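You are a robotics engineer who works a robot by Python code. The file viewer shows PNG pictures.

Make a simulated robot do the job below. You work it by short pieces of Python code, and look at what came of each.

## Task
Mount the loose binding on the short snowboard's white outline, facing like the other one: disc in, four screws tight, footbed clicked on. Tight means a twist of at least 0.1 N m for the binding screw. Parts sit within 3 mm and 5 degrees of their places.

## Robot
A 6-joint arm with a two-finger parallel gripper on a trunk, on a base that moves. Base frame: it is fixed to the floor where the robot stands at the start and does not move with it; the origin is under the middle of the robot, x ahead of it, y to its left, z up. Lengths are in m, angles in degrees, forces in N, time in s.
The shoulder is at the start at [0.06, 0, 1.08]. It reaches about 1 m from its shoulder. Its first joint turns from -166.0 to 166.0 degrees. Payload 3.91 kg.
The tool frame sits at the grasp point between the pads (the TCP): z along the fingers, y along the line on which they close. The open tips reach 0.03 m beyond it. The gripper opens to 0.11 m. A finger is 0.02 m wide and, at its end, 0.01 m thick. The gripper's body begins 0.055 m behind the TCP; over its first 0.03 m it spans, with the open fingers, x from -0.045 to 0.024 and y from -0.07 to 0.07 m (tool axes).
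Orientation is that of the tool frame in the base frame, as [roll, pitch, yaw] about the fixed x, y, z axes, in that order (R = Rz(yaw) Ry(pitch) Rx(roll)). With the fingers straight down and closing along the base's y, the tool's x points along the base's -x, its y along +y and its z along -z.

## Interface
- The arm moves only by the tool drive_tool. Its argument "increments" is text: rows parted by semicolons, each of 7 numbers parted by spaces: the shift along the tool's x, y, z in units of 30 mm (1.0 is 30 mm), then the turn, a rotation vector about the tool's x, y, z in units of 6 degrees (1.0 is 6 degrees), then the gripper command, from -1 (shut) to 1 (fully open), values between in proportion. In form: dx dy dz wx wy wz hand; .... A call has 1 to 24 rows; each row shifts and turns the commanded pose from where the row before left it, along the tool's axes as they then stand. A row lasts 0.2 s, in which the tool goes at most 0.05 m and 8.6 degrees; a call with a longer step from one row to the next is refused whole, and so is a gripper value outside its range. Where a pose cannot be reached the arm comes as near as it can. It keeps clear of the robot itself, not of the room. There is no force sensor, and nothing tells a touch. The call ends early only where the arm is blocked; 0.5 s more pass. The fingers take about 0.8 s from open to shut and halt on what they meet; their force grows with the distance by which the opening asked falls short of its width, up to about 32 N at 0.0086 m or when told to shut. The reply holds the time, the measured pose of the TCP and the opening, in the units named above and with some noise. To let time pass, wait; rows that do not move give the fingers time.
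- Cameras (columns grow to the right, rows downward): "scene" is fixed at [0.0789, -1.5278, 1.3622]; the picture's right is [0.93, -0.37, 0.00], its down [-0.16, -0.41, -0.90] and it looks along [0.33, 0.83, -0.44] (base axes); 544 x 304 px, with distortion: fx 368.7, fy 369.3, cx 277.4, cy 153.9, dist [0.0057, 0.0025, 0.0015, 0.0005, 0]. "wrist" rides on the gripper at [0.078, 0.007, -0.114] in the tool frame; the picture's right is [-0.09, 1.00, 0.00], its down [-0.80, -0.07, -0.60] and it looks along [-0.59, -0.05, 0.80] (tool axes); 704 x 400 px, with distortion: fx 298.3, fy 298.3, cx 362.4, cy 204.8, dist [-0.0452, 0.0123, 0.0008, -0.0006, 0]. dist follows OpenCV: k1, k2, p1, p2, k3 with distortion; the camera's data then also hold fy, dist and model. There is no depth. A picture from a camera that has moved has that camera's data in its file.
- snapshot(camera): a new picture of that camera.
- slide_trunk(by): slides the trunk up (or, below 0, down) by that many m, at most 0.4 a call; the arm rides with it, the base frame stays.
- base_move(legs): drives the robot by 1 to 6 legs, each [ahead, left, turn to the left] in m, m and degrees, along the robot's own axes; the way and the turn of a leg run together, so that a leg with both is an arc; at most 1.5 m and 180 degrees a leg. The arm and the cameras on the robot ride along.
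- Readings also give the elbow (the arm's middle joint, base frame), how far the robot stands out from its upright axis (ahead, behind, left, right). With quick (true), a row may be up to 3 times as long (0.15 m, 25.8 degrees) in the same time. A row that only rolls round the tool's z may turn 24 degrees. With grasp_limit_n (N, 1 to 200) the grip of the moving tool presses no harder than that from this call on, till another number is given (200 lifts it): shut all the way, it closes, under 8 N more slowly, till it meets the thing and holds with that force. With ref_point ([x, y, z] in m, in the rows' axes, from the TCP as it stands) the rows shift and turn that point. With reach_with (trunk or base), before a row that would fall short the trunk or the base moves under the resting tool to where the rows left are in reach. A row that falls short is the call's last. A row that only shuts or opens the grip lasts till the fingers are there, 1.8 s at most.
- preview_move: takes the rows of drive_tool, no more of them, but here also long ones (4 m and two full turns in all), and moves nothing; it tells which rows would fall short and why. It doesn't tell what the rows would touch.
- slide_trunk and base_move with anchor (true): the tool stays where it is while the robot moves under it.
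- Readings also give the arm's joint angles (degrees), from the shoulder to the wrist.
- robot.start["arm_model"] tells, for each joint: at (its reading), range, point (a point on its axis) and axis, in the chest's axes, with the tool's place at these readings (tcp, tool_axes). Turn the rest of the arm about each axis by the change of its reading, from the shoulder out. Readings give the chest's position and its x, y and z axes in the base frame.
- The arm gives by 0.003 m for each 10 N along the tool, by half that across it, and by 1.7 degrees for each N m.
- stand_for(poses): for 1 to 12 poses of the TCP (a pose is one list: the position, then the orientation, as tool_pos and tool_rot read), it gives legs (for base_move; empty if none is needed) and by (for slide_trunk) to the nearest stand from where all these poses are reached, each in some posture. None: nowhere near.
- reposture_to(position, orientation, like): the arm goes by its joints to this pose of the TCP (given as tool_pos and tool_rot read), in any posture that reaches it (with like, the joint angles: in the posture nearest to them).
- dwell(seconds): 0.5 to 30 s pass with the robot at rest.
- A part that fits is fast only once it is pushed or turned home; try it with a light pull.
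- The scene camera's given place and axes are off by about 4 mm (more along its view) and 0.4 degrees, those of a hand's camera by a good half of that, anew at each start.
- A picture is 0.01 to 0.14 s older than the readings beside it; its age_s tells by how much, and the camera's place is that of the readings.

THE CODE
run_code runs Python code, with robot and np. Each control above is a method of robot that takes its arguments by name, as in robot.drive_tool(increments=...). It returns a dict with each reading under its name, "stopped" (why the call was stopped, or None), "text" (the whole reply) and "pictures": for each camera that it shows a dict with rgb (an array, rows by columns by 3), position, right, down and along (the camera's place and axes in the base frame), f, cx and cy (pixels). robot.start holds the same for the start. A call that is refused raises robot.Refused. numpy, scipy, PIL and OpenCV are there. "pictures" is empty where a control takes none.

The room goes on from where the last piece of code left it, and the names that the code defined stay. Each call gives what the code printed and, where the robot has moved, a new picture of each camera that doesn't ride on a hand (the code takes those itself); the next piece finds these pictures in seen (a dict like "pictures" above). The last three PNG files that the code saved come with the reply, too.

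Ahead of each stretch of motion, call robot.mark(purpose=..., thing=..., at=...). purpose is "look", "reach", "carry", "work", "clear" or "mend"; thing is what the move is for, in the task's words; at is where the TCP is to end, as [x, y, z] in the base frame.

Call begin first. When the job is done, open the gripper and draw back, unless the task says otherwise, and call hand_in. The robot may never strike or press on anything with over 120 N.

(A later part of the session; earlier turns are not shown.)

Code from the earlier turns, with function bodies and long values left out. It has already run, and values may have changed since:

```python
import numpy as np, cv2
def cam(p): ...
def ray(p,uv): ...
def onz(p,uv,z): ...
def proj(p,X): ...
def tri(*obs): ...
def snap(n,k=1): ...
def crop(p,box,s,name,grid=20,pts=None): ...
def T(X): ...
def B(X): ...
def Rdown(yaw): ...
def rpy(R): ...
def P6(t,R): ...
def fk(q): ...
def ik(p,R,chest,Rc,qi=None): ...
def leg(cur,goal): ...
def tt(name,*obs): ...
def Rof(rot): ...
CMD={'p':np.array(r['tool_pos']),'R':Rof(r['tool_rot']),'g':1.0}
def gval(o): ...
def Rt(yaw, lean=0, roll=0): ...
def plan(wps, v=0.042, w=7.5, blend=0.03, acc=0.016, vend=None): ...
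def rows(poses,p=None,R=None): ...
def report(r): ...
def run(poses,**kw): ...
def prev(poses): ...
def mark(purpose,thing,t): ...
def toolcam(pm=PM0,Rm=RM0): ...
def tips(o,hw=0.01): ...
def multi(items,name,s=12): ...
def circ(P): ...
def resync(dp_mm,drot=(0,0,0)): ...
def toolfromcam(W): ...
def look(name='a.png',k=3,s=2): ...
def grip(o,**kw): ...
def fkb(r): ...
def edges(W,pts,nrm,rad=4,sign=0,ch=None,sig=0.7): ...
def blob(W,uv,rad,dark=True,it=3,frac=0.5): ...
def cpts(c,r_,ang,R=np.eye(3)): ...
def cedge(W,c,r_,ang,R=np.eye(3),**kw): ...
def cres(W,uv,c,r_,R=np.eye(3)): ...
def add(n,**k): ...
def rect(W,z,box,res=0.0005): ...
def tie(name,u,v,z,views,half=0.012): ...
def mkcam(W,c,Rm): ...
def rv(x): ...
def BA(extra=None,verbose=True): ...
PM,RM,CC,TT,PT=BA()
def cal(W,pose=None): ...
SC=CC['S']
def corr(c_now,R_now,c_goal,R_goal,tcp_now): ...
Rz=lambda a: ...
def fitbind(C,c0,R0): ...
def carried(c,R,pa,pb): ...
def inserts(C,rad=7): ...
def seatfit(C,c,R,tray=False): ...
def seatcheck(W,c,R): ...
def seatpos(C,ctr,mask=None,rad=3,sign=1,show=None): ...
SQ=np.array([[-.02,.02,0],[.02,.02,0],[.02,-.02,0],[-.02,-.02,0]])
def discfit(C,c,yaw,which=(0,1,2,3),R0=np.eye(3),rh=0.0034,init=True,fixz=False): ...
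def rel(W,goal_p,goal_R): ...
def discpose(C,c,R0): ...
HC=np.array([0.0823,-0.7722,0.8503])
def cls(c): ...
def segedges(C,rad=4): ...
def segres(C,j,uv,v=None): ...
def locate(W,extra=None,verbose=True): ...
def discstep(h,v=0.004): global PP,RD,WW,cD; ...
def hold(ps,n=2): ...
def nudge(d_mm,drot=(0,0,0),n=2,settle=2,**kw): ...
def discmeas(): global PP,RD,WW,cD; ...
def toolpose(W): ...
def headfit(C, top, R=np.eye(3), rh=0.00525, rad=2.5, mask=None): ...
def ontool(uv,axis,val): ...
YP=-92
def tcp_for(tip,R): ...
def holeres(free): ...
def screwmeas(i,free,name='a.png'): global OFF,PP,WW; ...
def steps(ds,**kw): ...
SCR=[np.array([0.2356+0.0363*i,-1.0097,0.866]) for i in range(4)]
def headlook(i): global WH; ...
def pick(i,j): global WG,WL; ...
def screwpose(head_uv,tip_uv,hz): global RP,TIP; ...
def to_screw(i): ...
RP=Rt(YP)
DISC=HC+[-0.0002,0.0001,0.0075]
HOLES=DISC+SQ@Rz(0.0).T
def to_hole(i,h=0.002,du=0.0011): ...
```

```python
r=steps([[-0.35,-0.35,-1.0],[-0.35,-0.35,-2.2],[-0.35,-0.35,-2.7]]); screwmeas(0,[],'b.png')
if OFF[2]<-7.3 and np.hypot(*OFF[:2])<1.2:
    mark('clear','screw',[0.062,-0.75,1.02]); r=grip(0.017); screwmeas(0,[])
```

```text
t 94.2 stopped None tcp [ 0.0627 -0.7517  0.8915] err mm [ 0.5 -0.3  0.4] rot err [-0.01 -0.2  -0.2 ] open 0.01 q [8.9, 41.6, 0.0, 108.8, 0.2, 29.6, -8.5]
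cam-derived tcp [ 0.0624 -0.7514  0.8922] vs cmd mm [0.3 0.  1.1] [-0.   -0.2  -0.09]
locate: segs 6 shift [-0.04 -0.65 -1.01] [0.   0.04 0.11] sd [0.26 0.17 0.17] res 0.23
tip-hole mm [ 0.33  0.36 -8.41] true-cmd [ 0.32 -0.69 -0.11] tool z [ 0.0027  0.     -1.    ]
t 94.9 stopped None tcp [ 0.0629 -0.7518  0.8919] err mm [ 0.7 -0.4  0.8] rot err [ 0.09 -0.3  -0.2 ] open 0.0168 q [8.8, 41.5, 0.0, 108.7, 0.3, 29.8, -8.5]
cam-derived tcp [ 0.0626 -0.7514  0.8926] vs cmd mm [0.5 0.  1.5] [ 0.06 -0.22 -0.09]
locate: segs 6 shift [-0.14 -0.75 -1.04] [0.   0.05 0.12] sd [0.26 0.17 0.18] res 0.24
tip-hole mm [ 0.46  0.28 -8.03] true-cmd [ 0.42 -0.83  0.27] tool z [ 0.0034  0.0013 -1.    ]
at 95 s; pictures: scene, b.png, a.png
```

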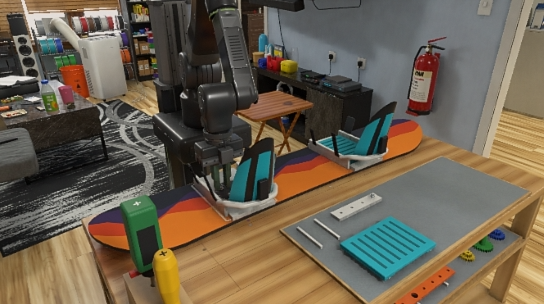

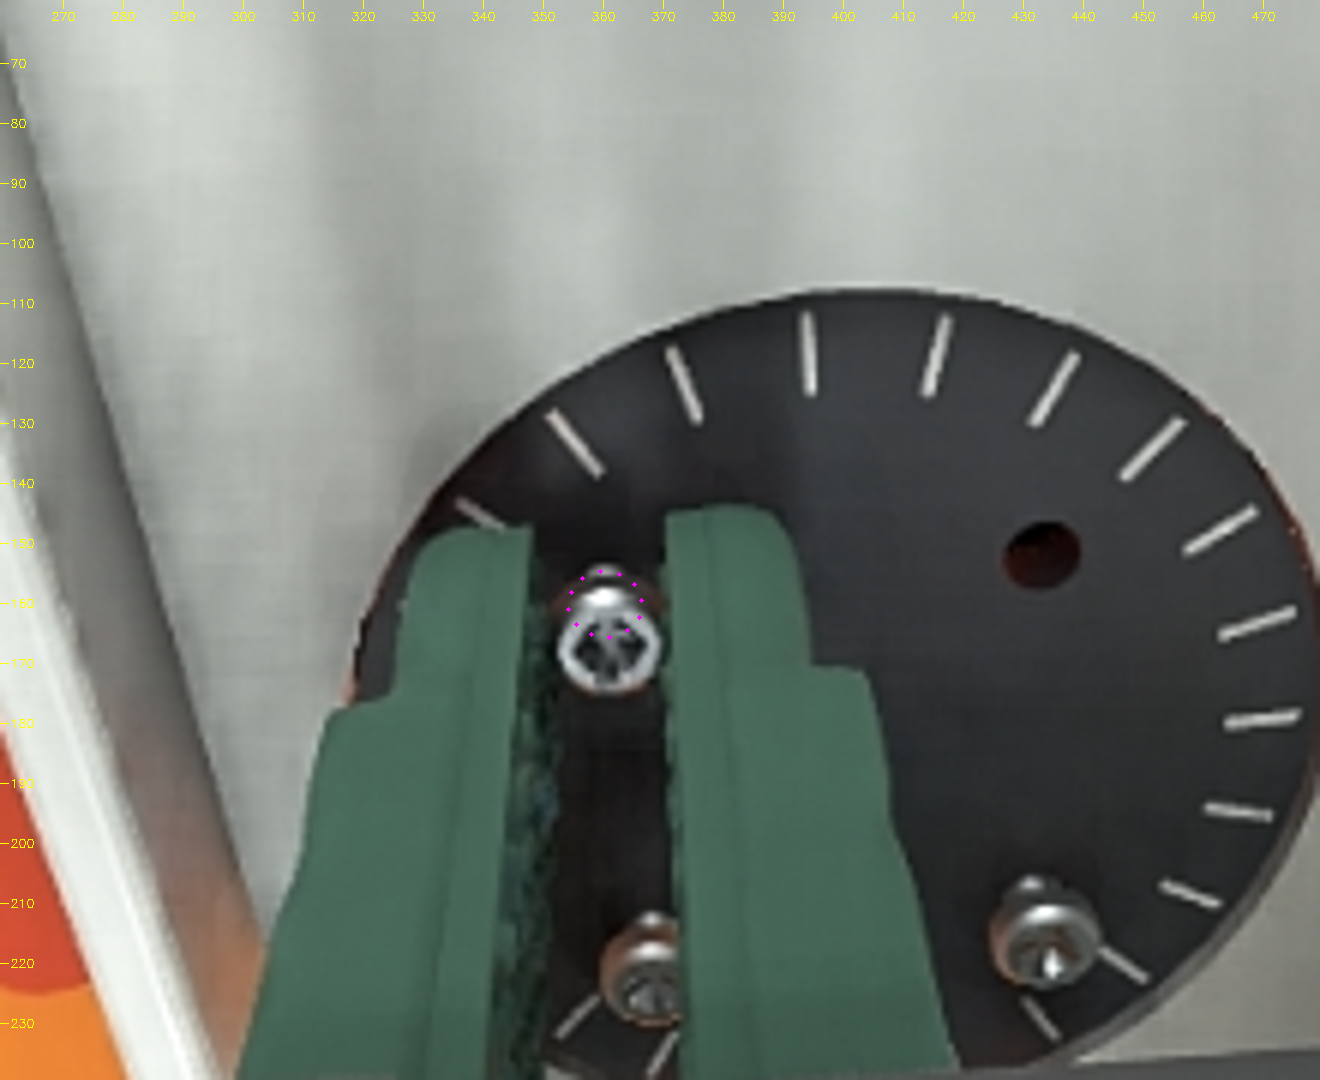

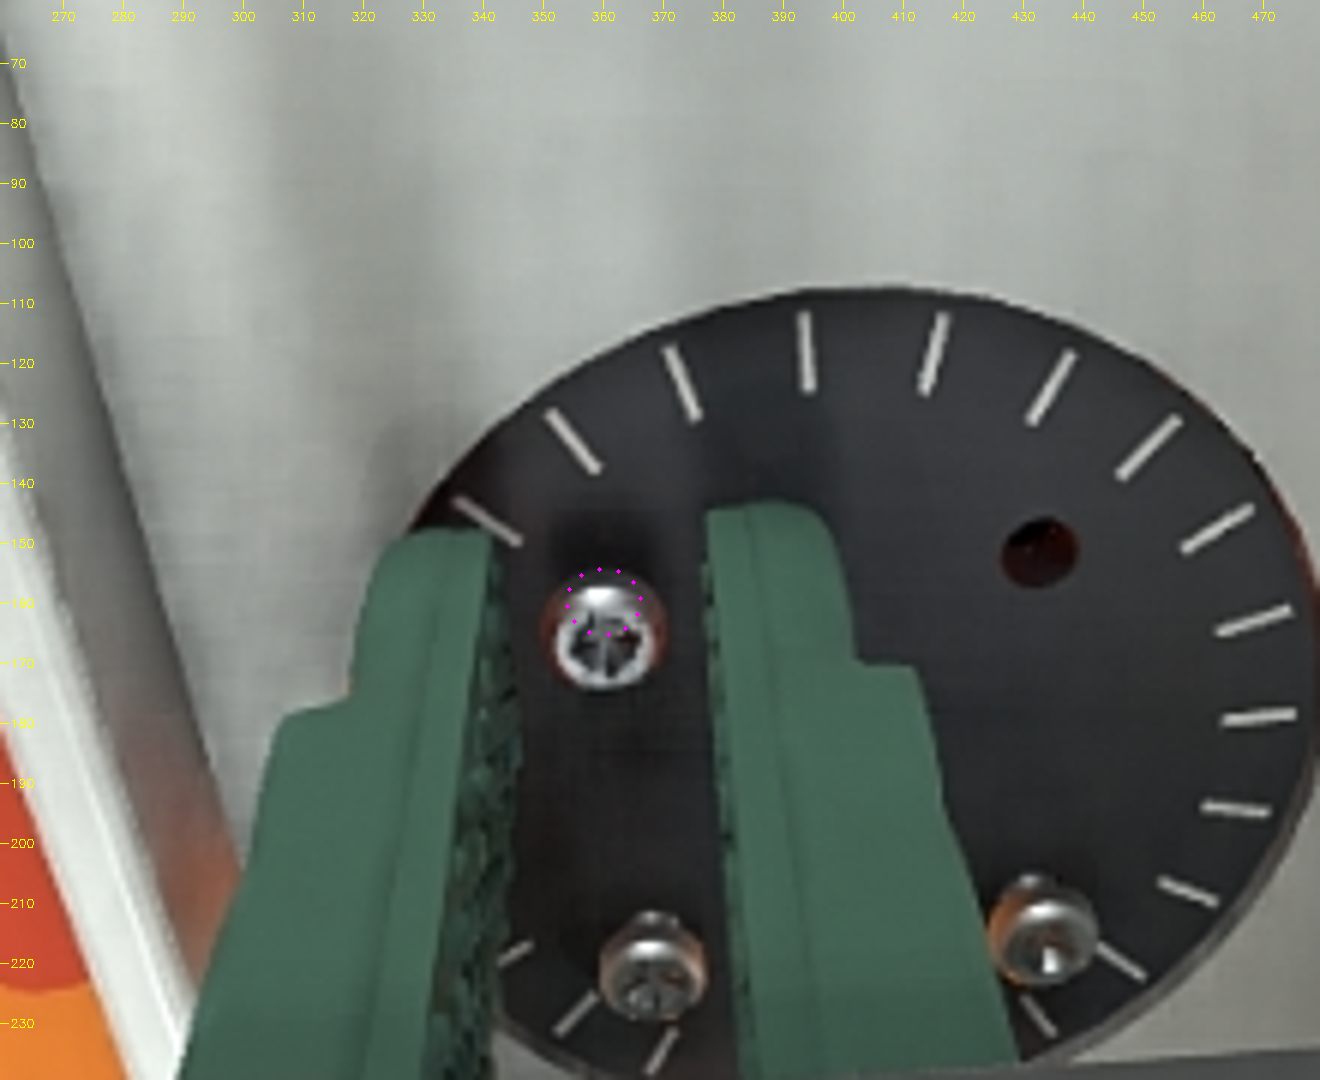

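```python
q1=np.radians(17.6-1.6); left=np.array([np.cos(q1),np.sin(q1),0]); wc=np.array([0.308,-1.0097,0.9265+0.205])
for d in (0,0.065,0.09,0.11,0.13): print(d,proj(SC,B(wc+left*d)))
print(proj(SC,B([0.483,-0.945,1.062])))
tt('mounted hb top',(SC,(394,101)),(CC['1'],(394,400))) if False else None
for v_ in (-0.93,-0.94,-0.95):
    o,v=ray(SC,[(394,101)]); o=T(o); v=T(v[0]); print(o+v*(v_-o[1])/v[1])
```

```text
0 [[375.2455  93.4628]]
0.065 [[387.6097  86.6815]]
0.09 [[392.0065  84.2704]]
0.11 [[395.3936  82.4132]]
0.13 [[398.6708  80.6163]]
[[397.7282 101.8171]]
[ 0.4878 -0.93    1.0594]
[ 0.4738 -0.94    1.0647]
[ 0.4598 -0.95    1.0701]
at 95 s; pictures: none, as the robot has not moved
```

```python
SCR[3][0]-=0.0008
to_screw(3)
```

```text
21
t 99.5 stopped None tcp [ 0.3463 -1.0104  0.893 ] err mm [ 2.8 -0.9  1.5] rot err [-0.3   0.11 -0.1 ] open 0.0204 q [-20.9, 61.6, 0.0, 59.7, -0.2, 58.4, 21.5]
cam-derived tcp [ 0.346  -1.0098  0.8916] vs cmd mm [ 2.5 -0.3  0.1] [-0.2   0.14  0.  ]
expected head in tool [ 0.24 -2.34 25.95] [[356.6474 166.5279]]
at 100 s; pictures: scene, a.png
```

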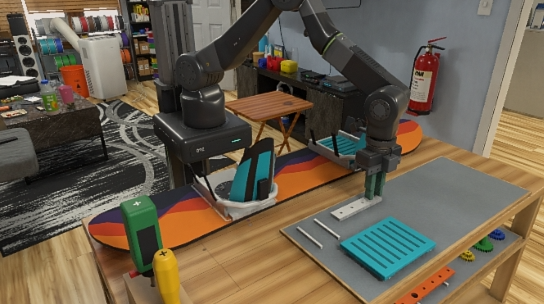

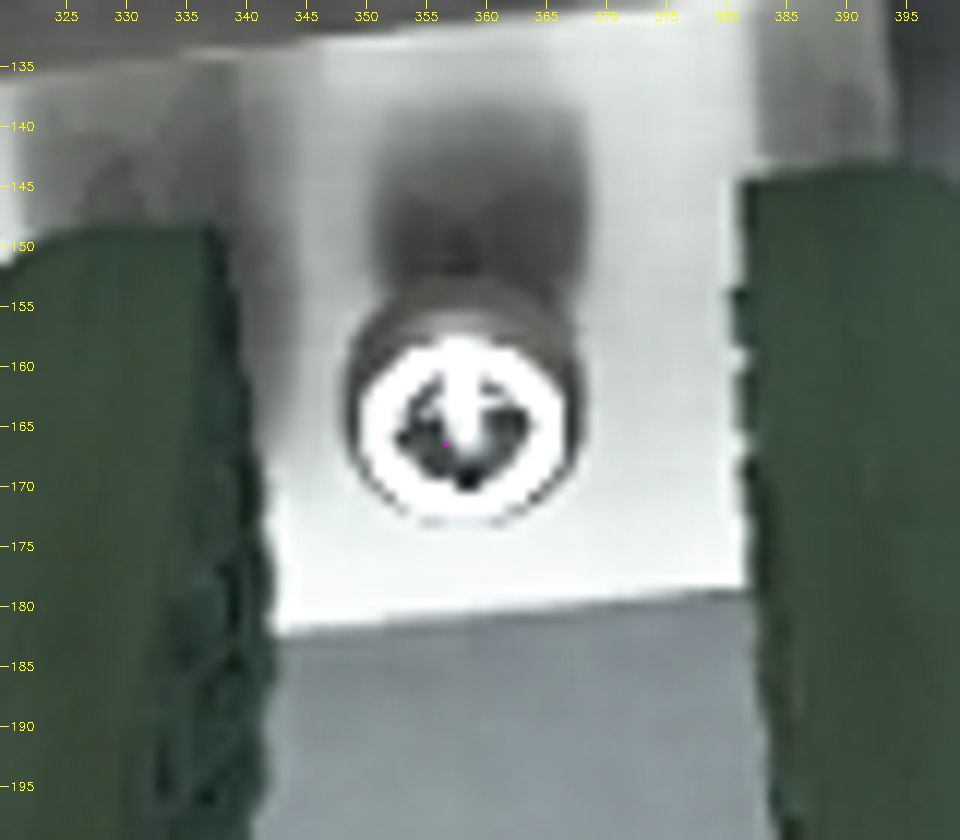

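```python
r=steps([[-0.5,0.2,-0.5],[-0.5,0.2,-0.5]]); headlook(3)
```

```text
t 100.0 stopped None tcp [ 0.3443 -1.0108  0.891 ] err mm [ 1.3 -1.5 -0. ] rot err [-0.3   0.11 -0.1 ] open 0.0204 q [-20.8, 61.6, 0.0, 59.9, -0.1, 58.3, 21.4]
cam-derived tcp [ 0.3442 -1.011   0.8908] vs cmd mm [ 1.2 -1.7 -0.2] [-0.19  0.03  0.01]
expected head in tool [ 1.3  -0.55 24.81] [[359.791  165.5617]]
at 100 s; pictures: scene, a.png
```

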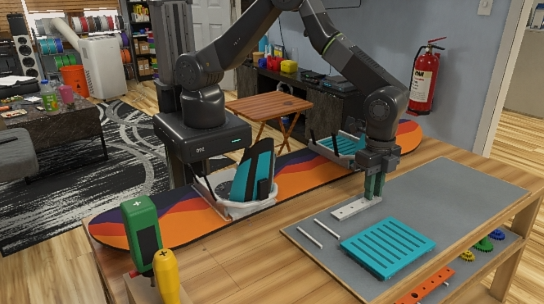

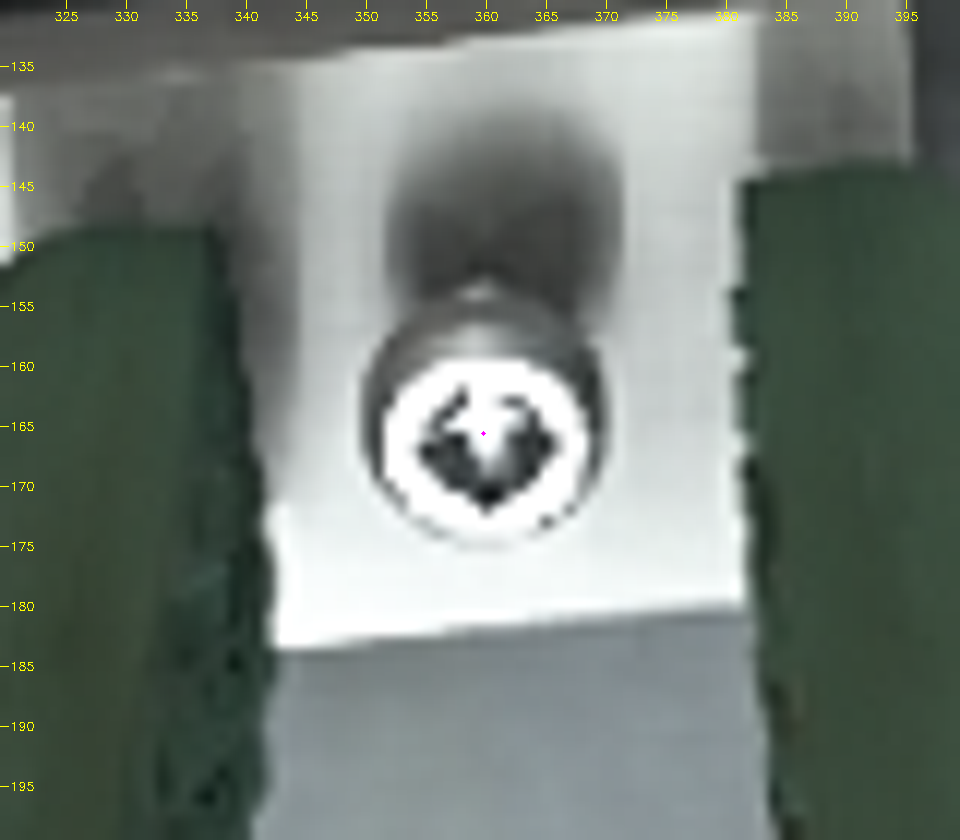

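```python
pick(3,1)
```

```text
t 101.3 stopped None tcp [ 0.3439 -1.0107  0.8913] err mm [ 0.9 -1.4  0.3] rot err [-0.11 -0.2   0.  ] open 0.0101 q [-20.7, 61.6, 0.0, 59.9, 0.0, 58.3, 21.2]
cam-derived tcp [ 0.3429 -1.0113  0.8914] vs cmd mm [-0.1 -2.   0.4] [-0.19 -0.11  0.06]
head z in tool 0.025401082211983925
t 102.6 stopped None tcp [ 0.3442 -1.0091  0.9275] err mm [1.2 0.2 1.5] rot err [-0.1 -0.1  0. ] open 0.0101 q [-20.7, 58.6, 0.0, 59.5, 0.0, 61.7, 21.3]
cam-derived tcp [ 0.3441 -1.0107  0.9268] vs cmd mm [ 1.1 -1.4  0.8] [-0.27 -0.04  0.05]
at 103 s; pictures: scene, a.png
```

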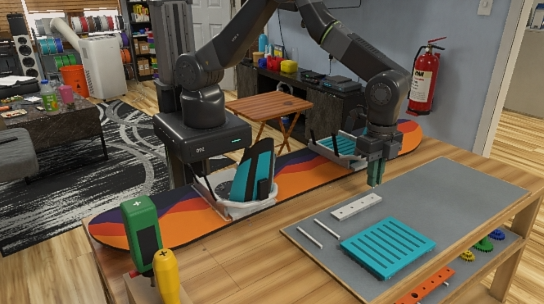

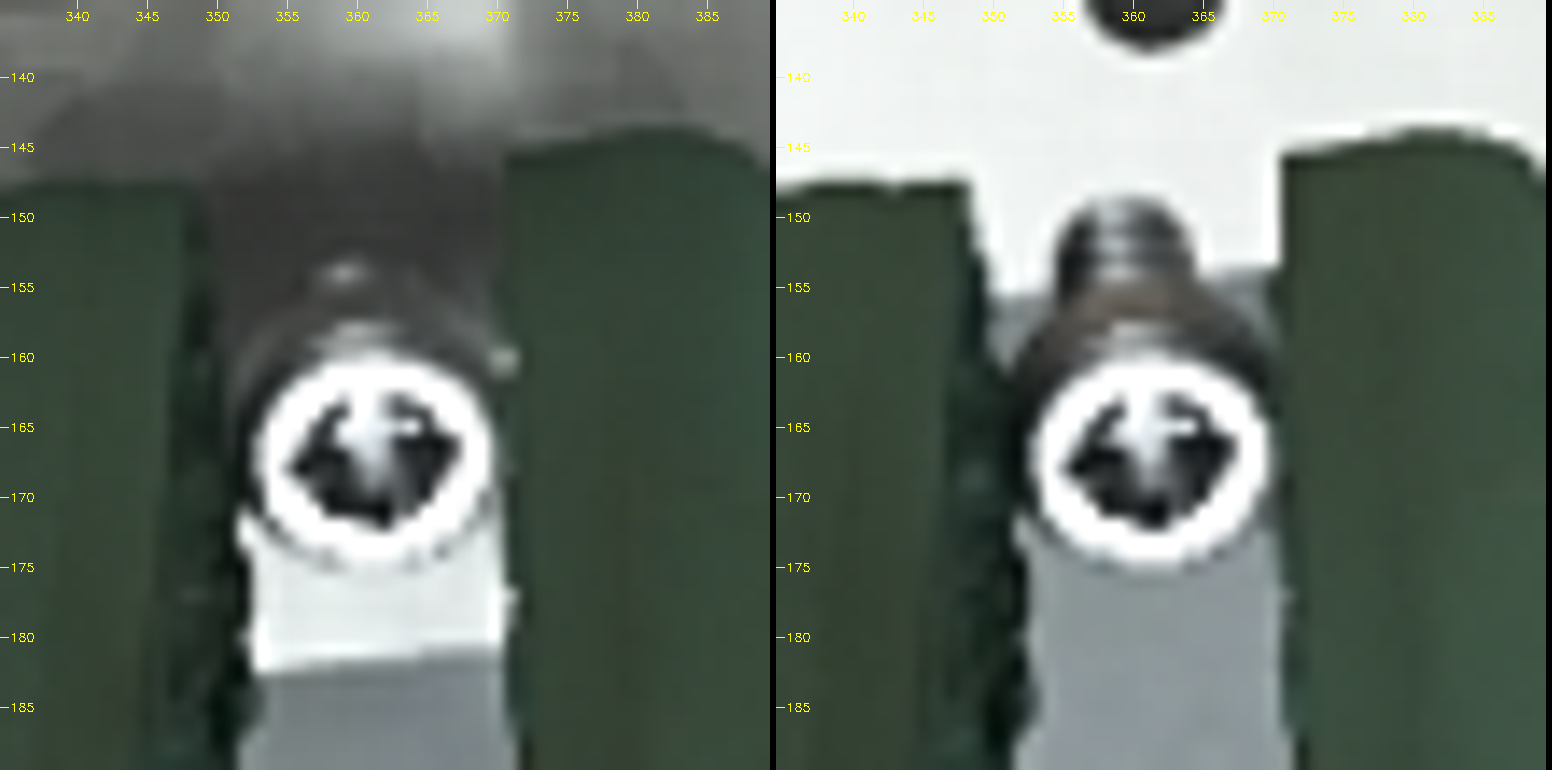

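```python
screwpose((361.2,167.2),(359.5,148.6),0.0252)
resync([0,-0.5,0])
r=to_hole(1,h=0.002,du=0.0005); screwmeas(1,[])
```

```text
head [ 0.0362  0.0819 25.2   ] tip [ 0.8651 -0.6353 41.1752] tilt [-2.568  -1.8941  0.    ] axis [-0.  0. -1.]
20
t 106.8 stopped None tcp [ 0.1017 -0.7521  0.9006] err mm [ 0.3 -0.6 -0.4] rot err [-0.2   0.28  0.03] open 0.0101 q [4.4, 39.0, 0.0, 110.8, 5.3, 28.3, -8.5]
cam-derived tcp [ 0.1018 -0.7504  0.9017] vs cmd mm [0.4 1.1 0.7] [-0.21  0.23  0.12]
locate: segs 10 shift [-0.51 -0.46 -0.78] [-0.   -0.01 -0.04] sd [0.22 0.14 0.16] res 0.15
tip-hole mm [0.16 0.09 1.64] true-cmd [-0.17  0.24 -0.36] tool z [ 0.0396 -0.0383 -0.9985]
at 107 s; pictures: scene, a.png
```

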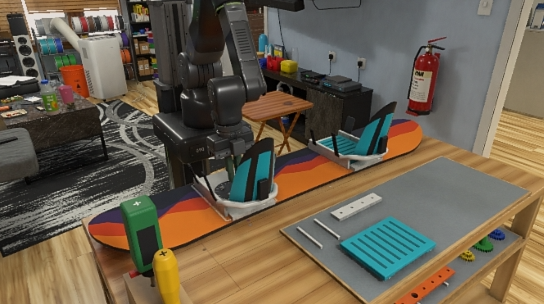

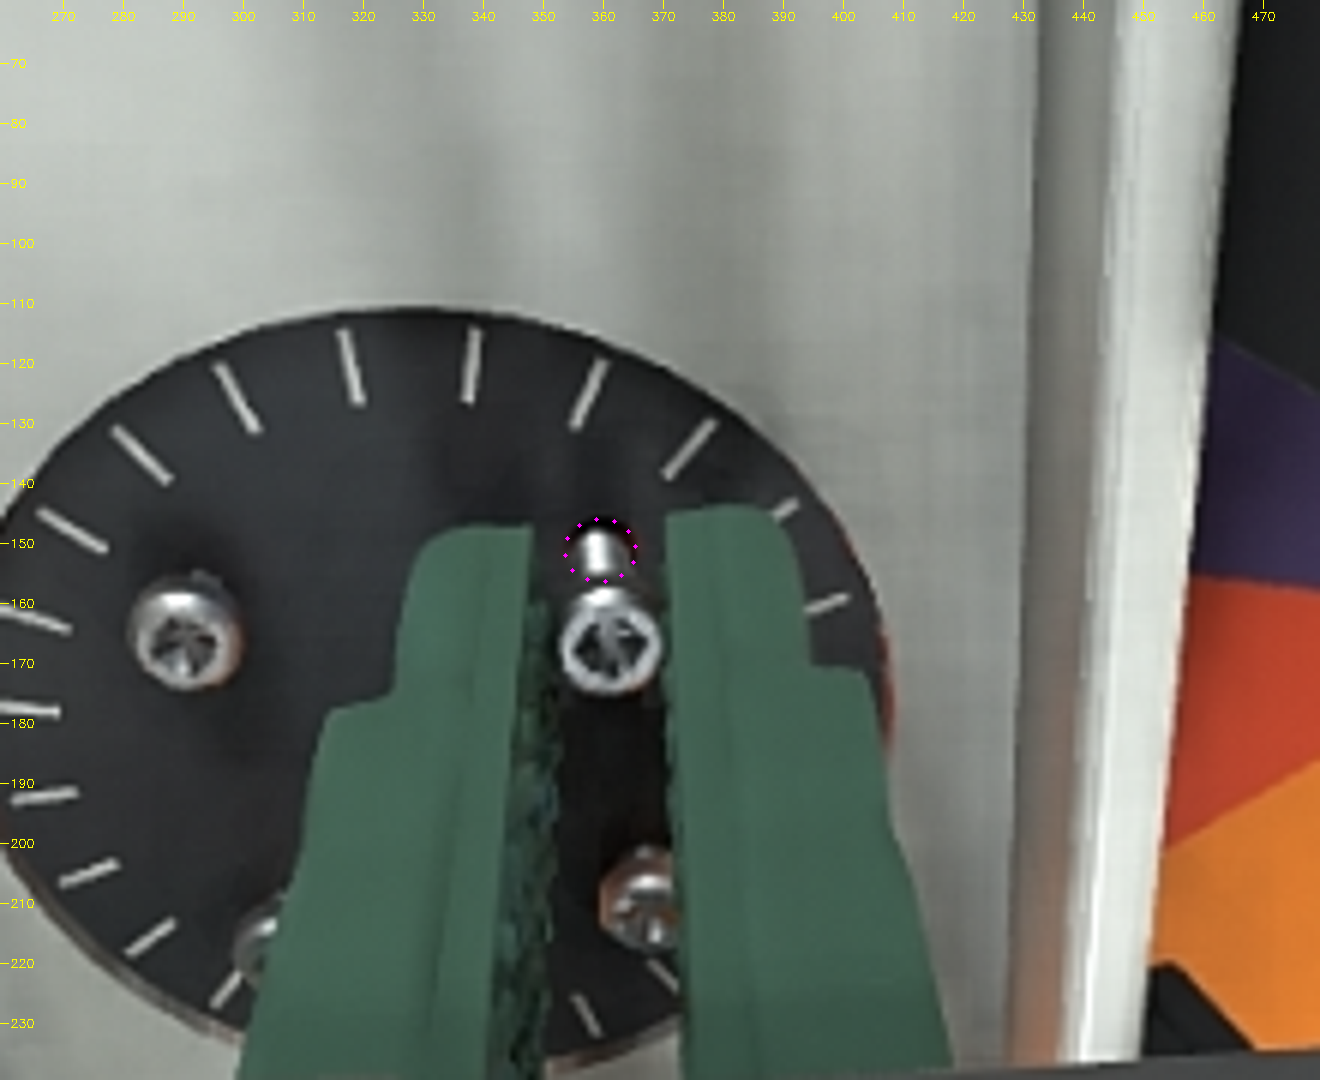

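```python
r=steps([[-0.1,0,-1.5],[-0.1,0,-3.7],[-0.1,0,-6],[-0.1,0,-7.3]]); screwmeas(1,[],'b.png')
if np.hypot(*OFF[:2])<1.5 and OFF[2]<-4.5:
    d=np.r_[-0.5*OFF[:2],-8.3-OFF[2]]; r=steps([d*[1,1,.5],d]); screwmeas(1,[],'b.png')
    if OFF[2]<-7.3 and np.hypot(*OFF[:2])<1.2:
        mark('clear','screw',[0.102,-0.75,1.02]); r=grip(0.017); screwmeas(1,[])
```

```text
t 107.9 stopped None tcp [ 0.101  -0.75    0.8959] err mm [-0.3  1.6  2.2] rot err [-0.2   0.28  0.03] open 0.0101 q [4.3, 39.8, 0.0, 111.0, 5.5, 27.3, -8.7]
cam-derived tcp [ 0.101  -0.7508  0.8954] vs cmd mm [-0.3  0.8  1.8] [-0.28  0.17  0.05]
locate: segs 10 shift [ 0.59 -0.01 -0.88] [0.   0.01 0.03] sd [0.22 0.12 0.15] res 0.16
tip-hole mm [ 0.53  0.78 -4.29] true-cmd [0.28 0.97 1.01] tool z [ 0.04   -0.0391 -0.9984]
at 108 s; pictures: scene, b.png
```

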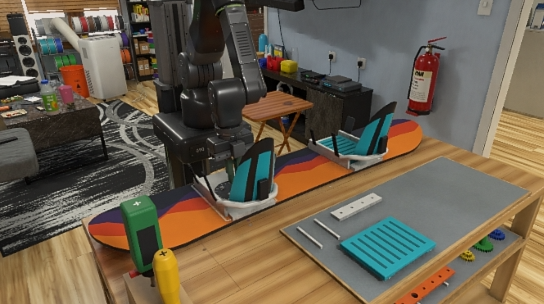

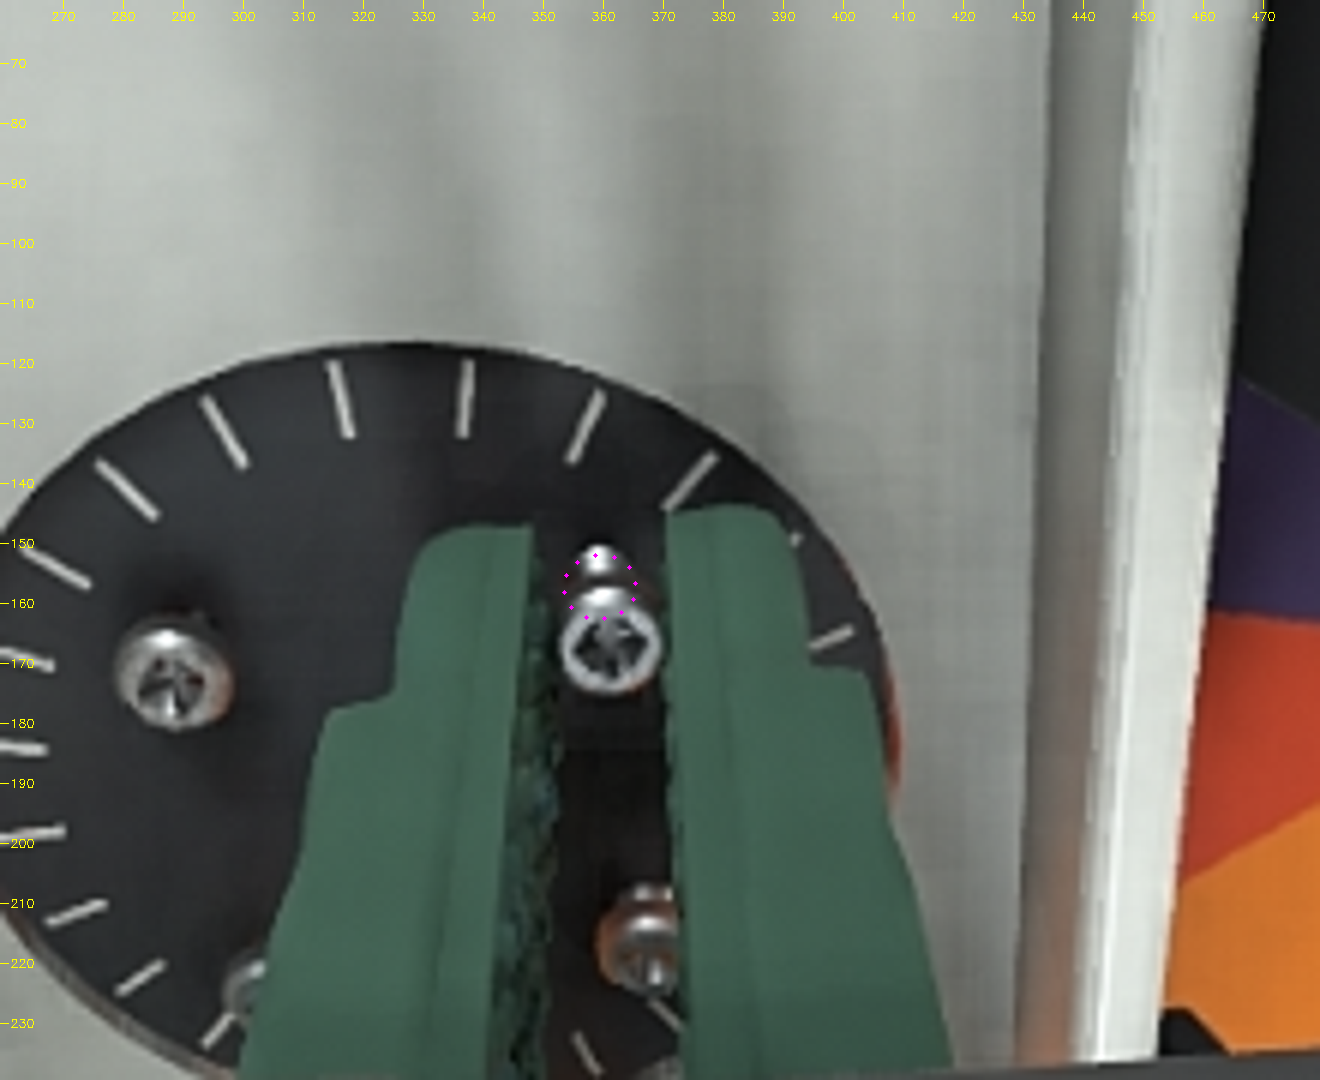

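```python
d=np.array([-0.3,-0.3,-3.2]); r=steps([d*[1,1,.35],d*[1,1,.75],d]); screwmeas(1,[],'b.png')
if OFF[2]<-7.3 and np.hypot(*OFF[:2])<1.2:
    mark('clear','screw',[0.102,-0.75,1.02]); r=grip(0.017); screwmeas(1,[])
```

```text
t 108.7 stopped None tcp [ 0.1007 -0.7519  0.8907] err mm [-0.3  0.   0.2] rot err [-0.2   0.28  0.03] open 0.0101 q [4.4, 40.5, 0.0, 110.8, 5.6, 26.8, -8.9]
cam-derived tcp [ 0.1017 -0.753   0.8924] vs cmd mm [ 0.7 -1.2  1.9] [-0.23  0.18  0.09]
locate: segs 9 shift [-0.15  1.08 -1.37] [0.   0.02 0.01] sd [0.22 0.14 0.15] res 0.16
tip-hole mm [ 0.21 -0.24 -8.38] true-cmd [0.27 0.22 0.12] tool z [ 0.0399 -0.0384 -0.9985]
t 109.4 stopped None tcp [ 0.101  -0.752   0.8912] err mm [ 0.  -0.1  0.7] rot err [-0.2   0.28  0.03] open 0.0171 q [4.3, 40.5, 0.0, 110.8, 5.6, 26.9, -8.8]
cam-derived tcp [ 0.101  -0.751   0.8906] vs cmd mm [-0.   0.8  0.2] [-0.21  0.13  0.06]
locate: segs 9 shift [ 0.61 -0.53  0.21] [-0.01  0.02  0.04] sd [0.22 0.14 0.15] res 0.17
tip-hole mm [ 0.59 -0.37 -7.99] true-cmd [0.62 0.08 0.51] tool z [ 0.0405 -0.0382 -0.9984]
at 109 s; pictures: scene, b.png, a.png
```

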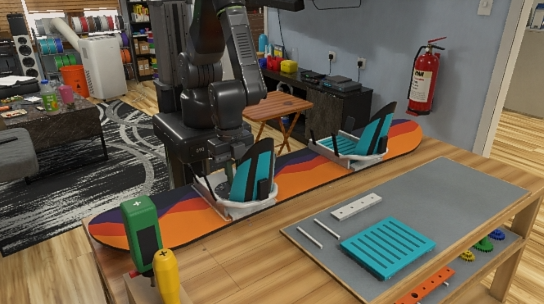

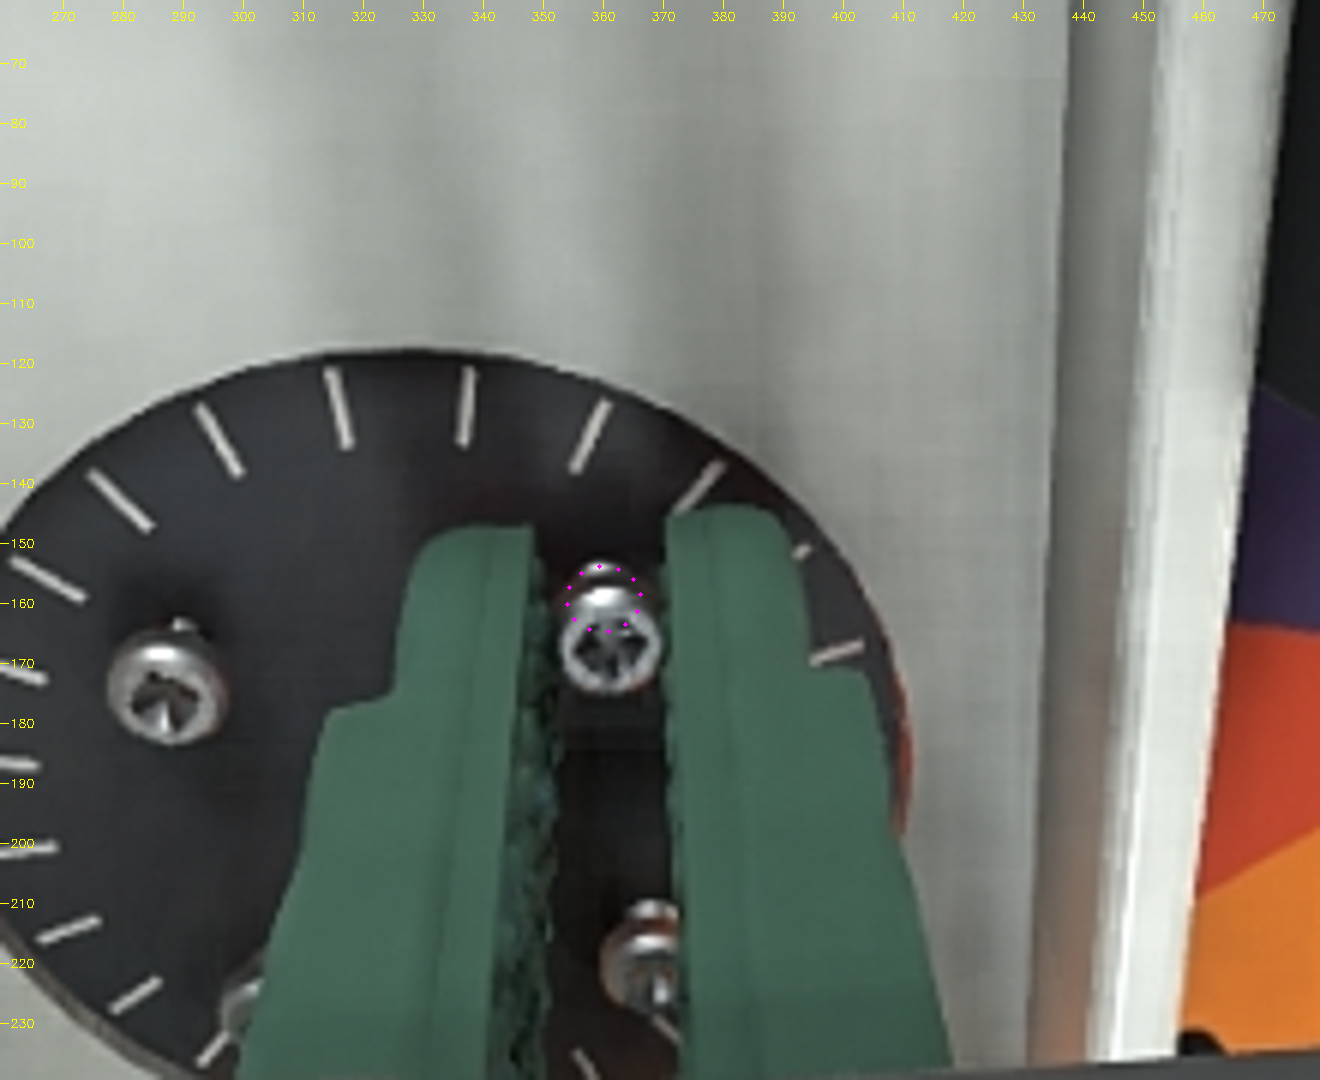

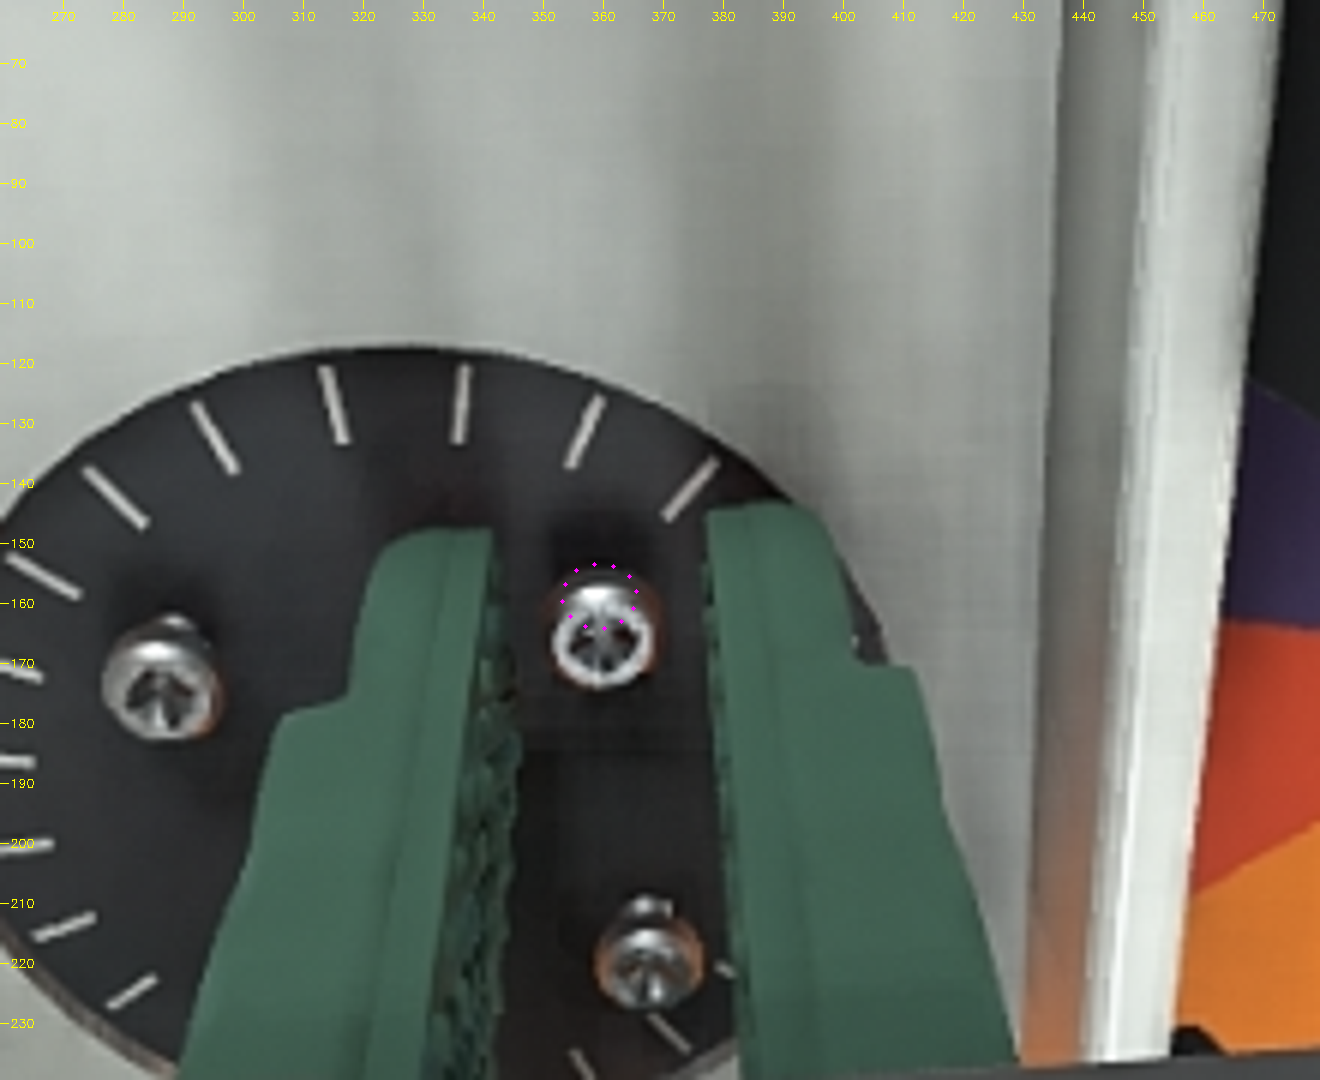

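```python
t0=T(CMD['p'])
r=run(plan([([t0[0],t0[1],0.93],CMD['R'],0.025),([0.09,-0.76,0.99],Rt(-95),0.06)],acc=0.014))
W30=look(None); P30=locate(W30); C30=cal(W30,P30)
crop(W30,(290,10,430,130),9,'b.png',10,proj(C30,B(HOLES+[0,0,0.0073])))
mark('reach','screwdriver',[-0.2,-1.024,1.035])
r=run(plan([([0.02,-0.78,1.06],Rt(-110,3),0.08),([-0.125,-0.955,1.115],Rt(-152,12),0.08)],acc=0.016))
W31=look('a.png')
```

```text
t 111.0 stopped None tcp [ 0.0882 -0.759   0.9902] err mm [-1.8  1.   0.2] rot err [0.02 0.2  0.  ] open 0.0599 q [4.7, 28.0, 0.0, 106.4, -0.2, 45.5, -1.1]
cam-derived tcp [ 0.088  -0.7591  0.9896] vs cmd mm [-2.   0.9 -0.4] [-0.06  0.06  0.1 ]
locate: segs 16 shift [ 0.19  0.26 -0.53] [-0.   -0.01 -0.02] sd [0.26 0.18 0.2 ] res 0.11
t 114.2 stopped None tcp [-0.1236 -0.9534  1.1173] err mm [1.4 1.6 2.3] rot err [-0.31 -0.05 -0.14] open 0.0794 q [19.7, 44.0, 0.0, 56.7, -8.2, 70.1, 43.2]
cam-derived tcp [-0.124  -0.9533  1.1163] vs cmd mm [1.  1.7 1.3] [-0.36 -0.02 -0.06]
at 114 s; pictures: scene, b.png, a.png
```

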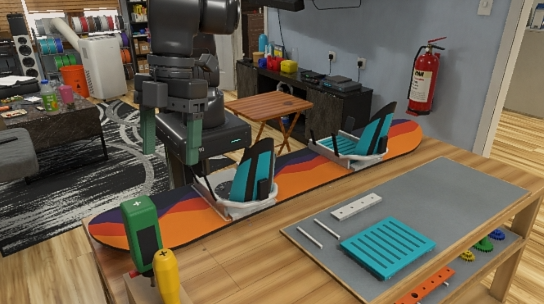

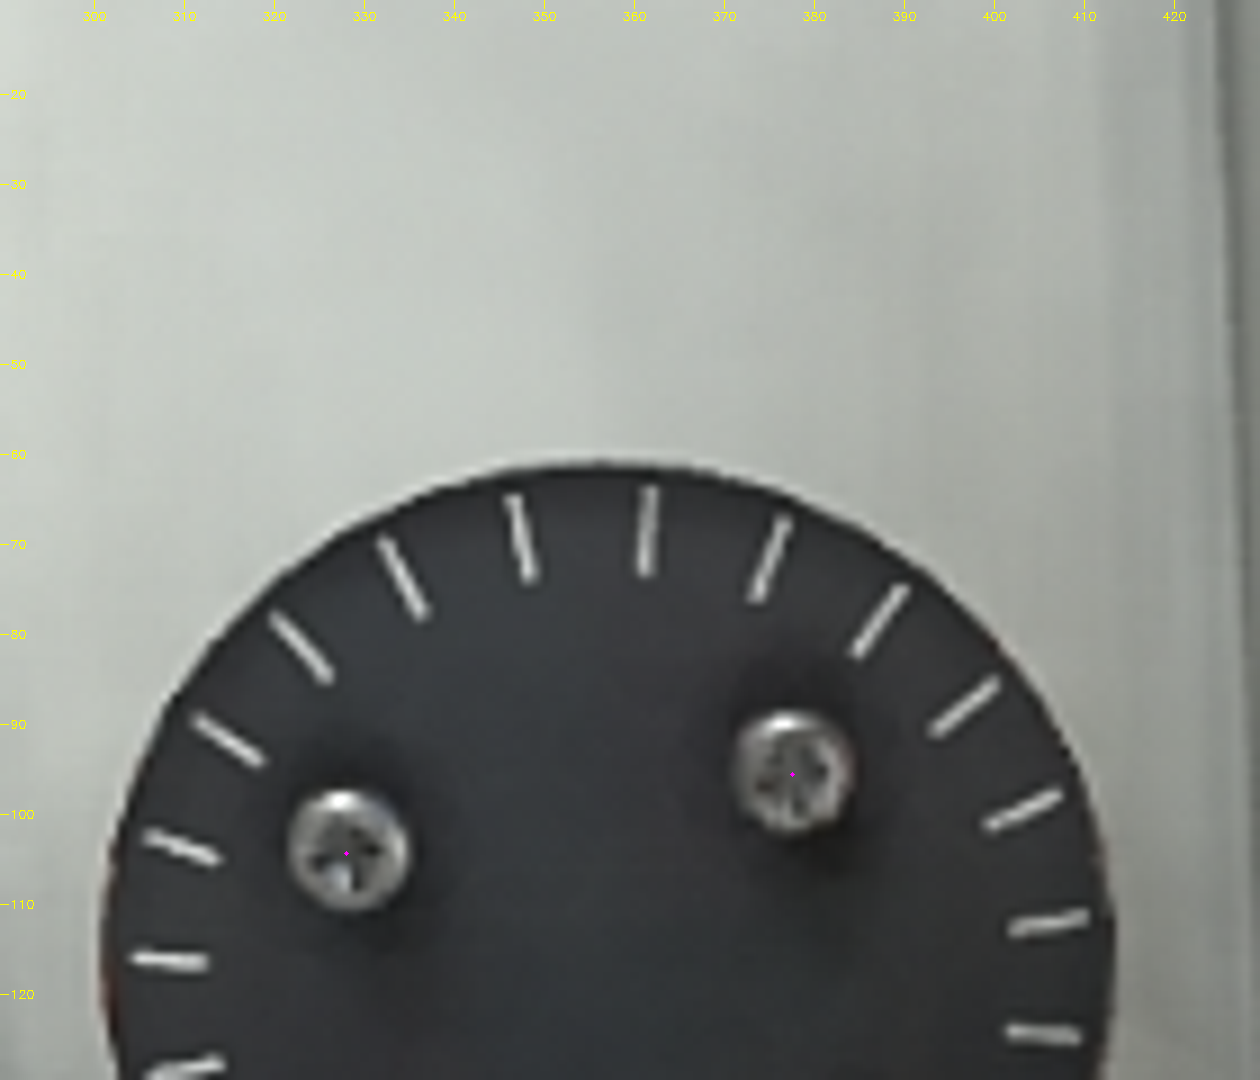

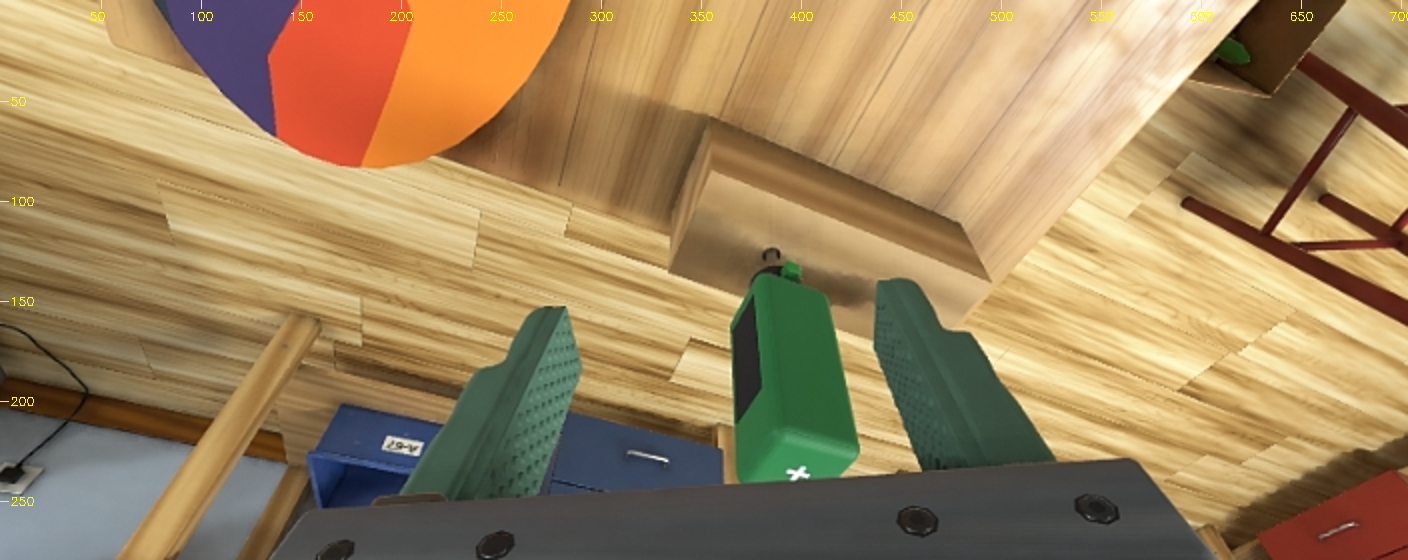

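```python
C31=cal(W31); S31=snap('scene',8); SC31=mkcam(S31,SC['position'],np.array([SC['right'],SC['down'],SC['along']]).T)
crop(W31,(345,110,450,250),8,'a.png',10); crop(S31,(110,185,190,304),9,'b.png',10)
tt('top',(SC,(136.5,203)),(CC['3'],(15.3,351.3)),(C31,(398.7,236.3)))
tt('shaft',(SC,(152.3,285.5)),(CC['3'],(104,258.5)),(C31,(385.3,127.5)))
tt('green end',(CC['3'],(94,272.5)),(C31,(397.5,134.5)))
tt('stand corner',(SC,(122.5,274.5)),(CC['3'],(61.5,244)),(C31,(334,136)))
print(T(onz(C31,[(355.5,85),(334,136),(495,141)],0.91)))
```

```text
top [-0.2066 -1.0235  1.0672] [0.0004, 0.0002, 0.0002]
shaft [-0.2068 -1.0242  0.91  ] [0.0005, 0.0006, 0.0009]
green end [-0.1851 -1.0235  0.9507] [0.001, 0.001]
stand corner [-0.2393 -0.9713  0.9106] [0.0005, 0.0003, 0.0003]
[[-0.1703 -0.9714  0.91  ]
 [-0.2401 -0.9715  0.91  ]
 [-0.1707 -1.1607  0.91  ]]
at 114 s; pictures: a.png, b.png
```

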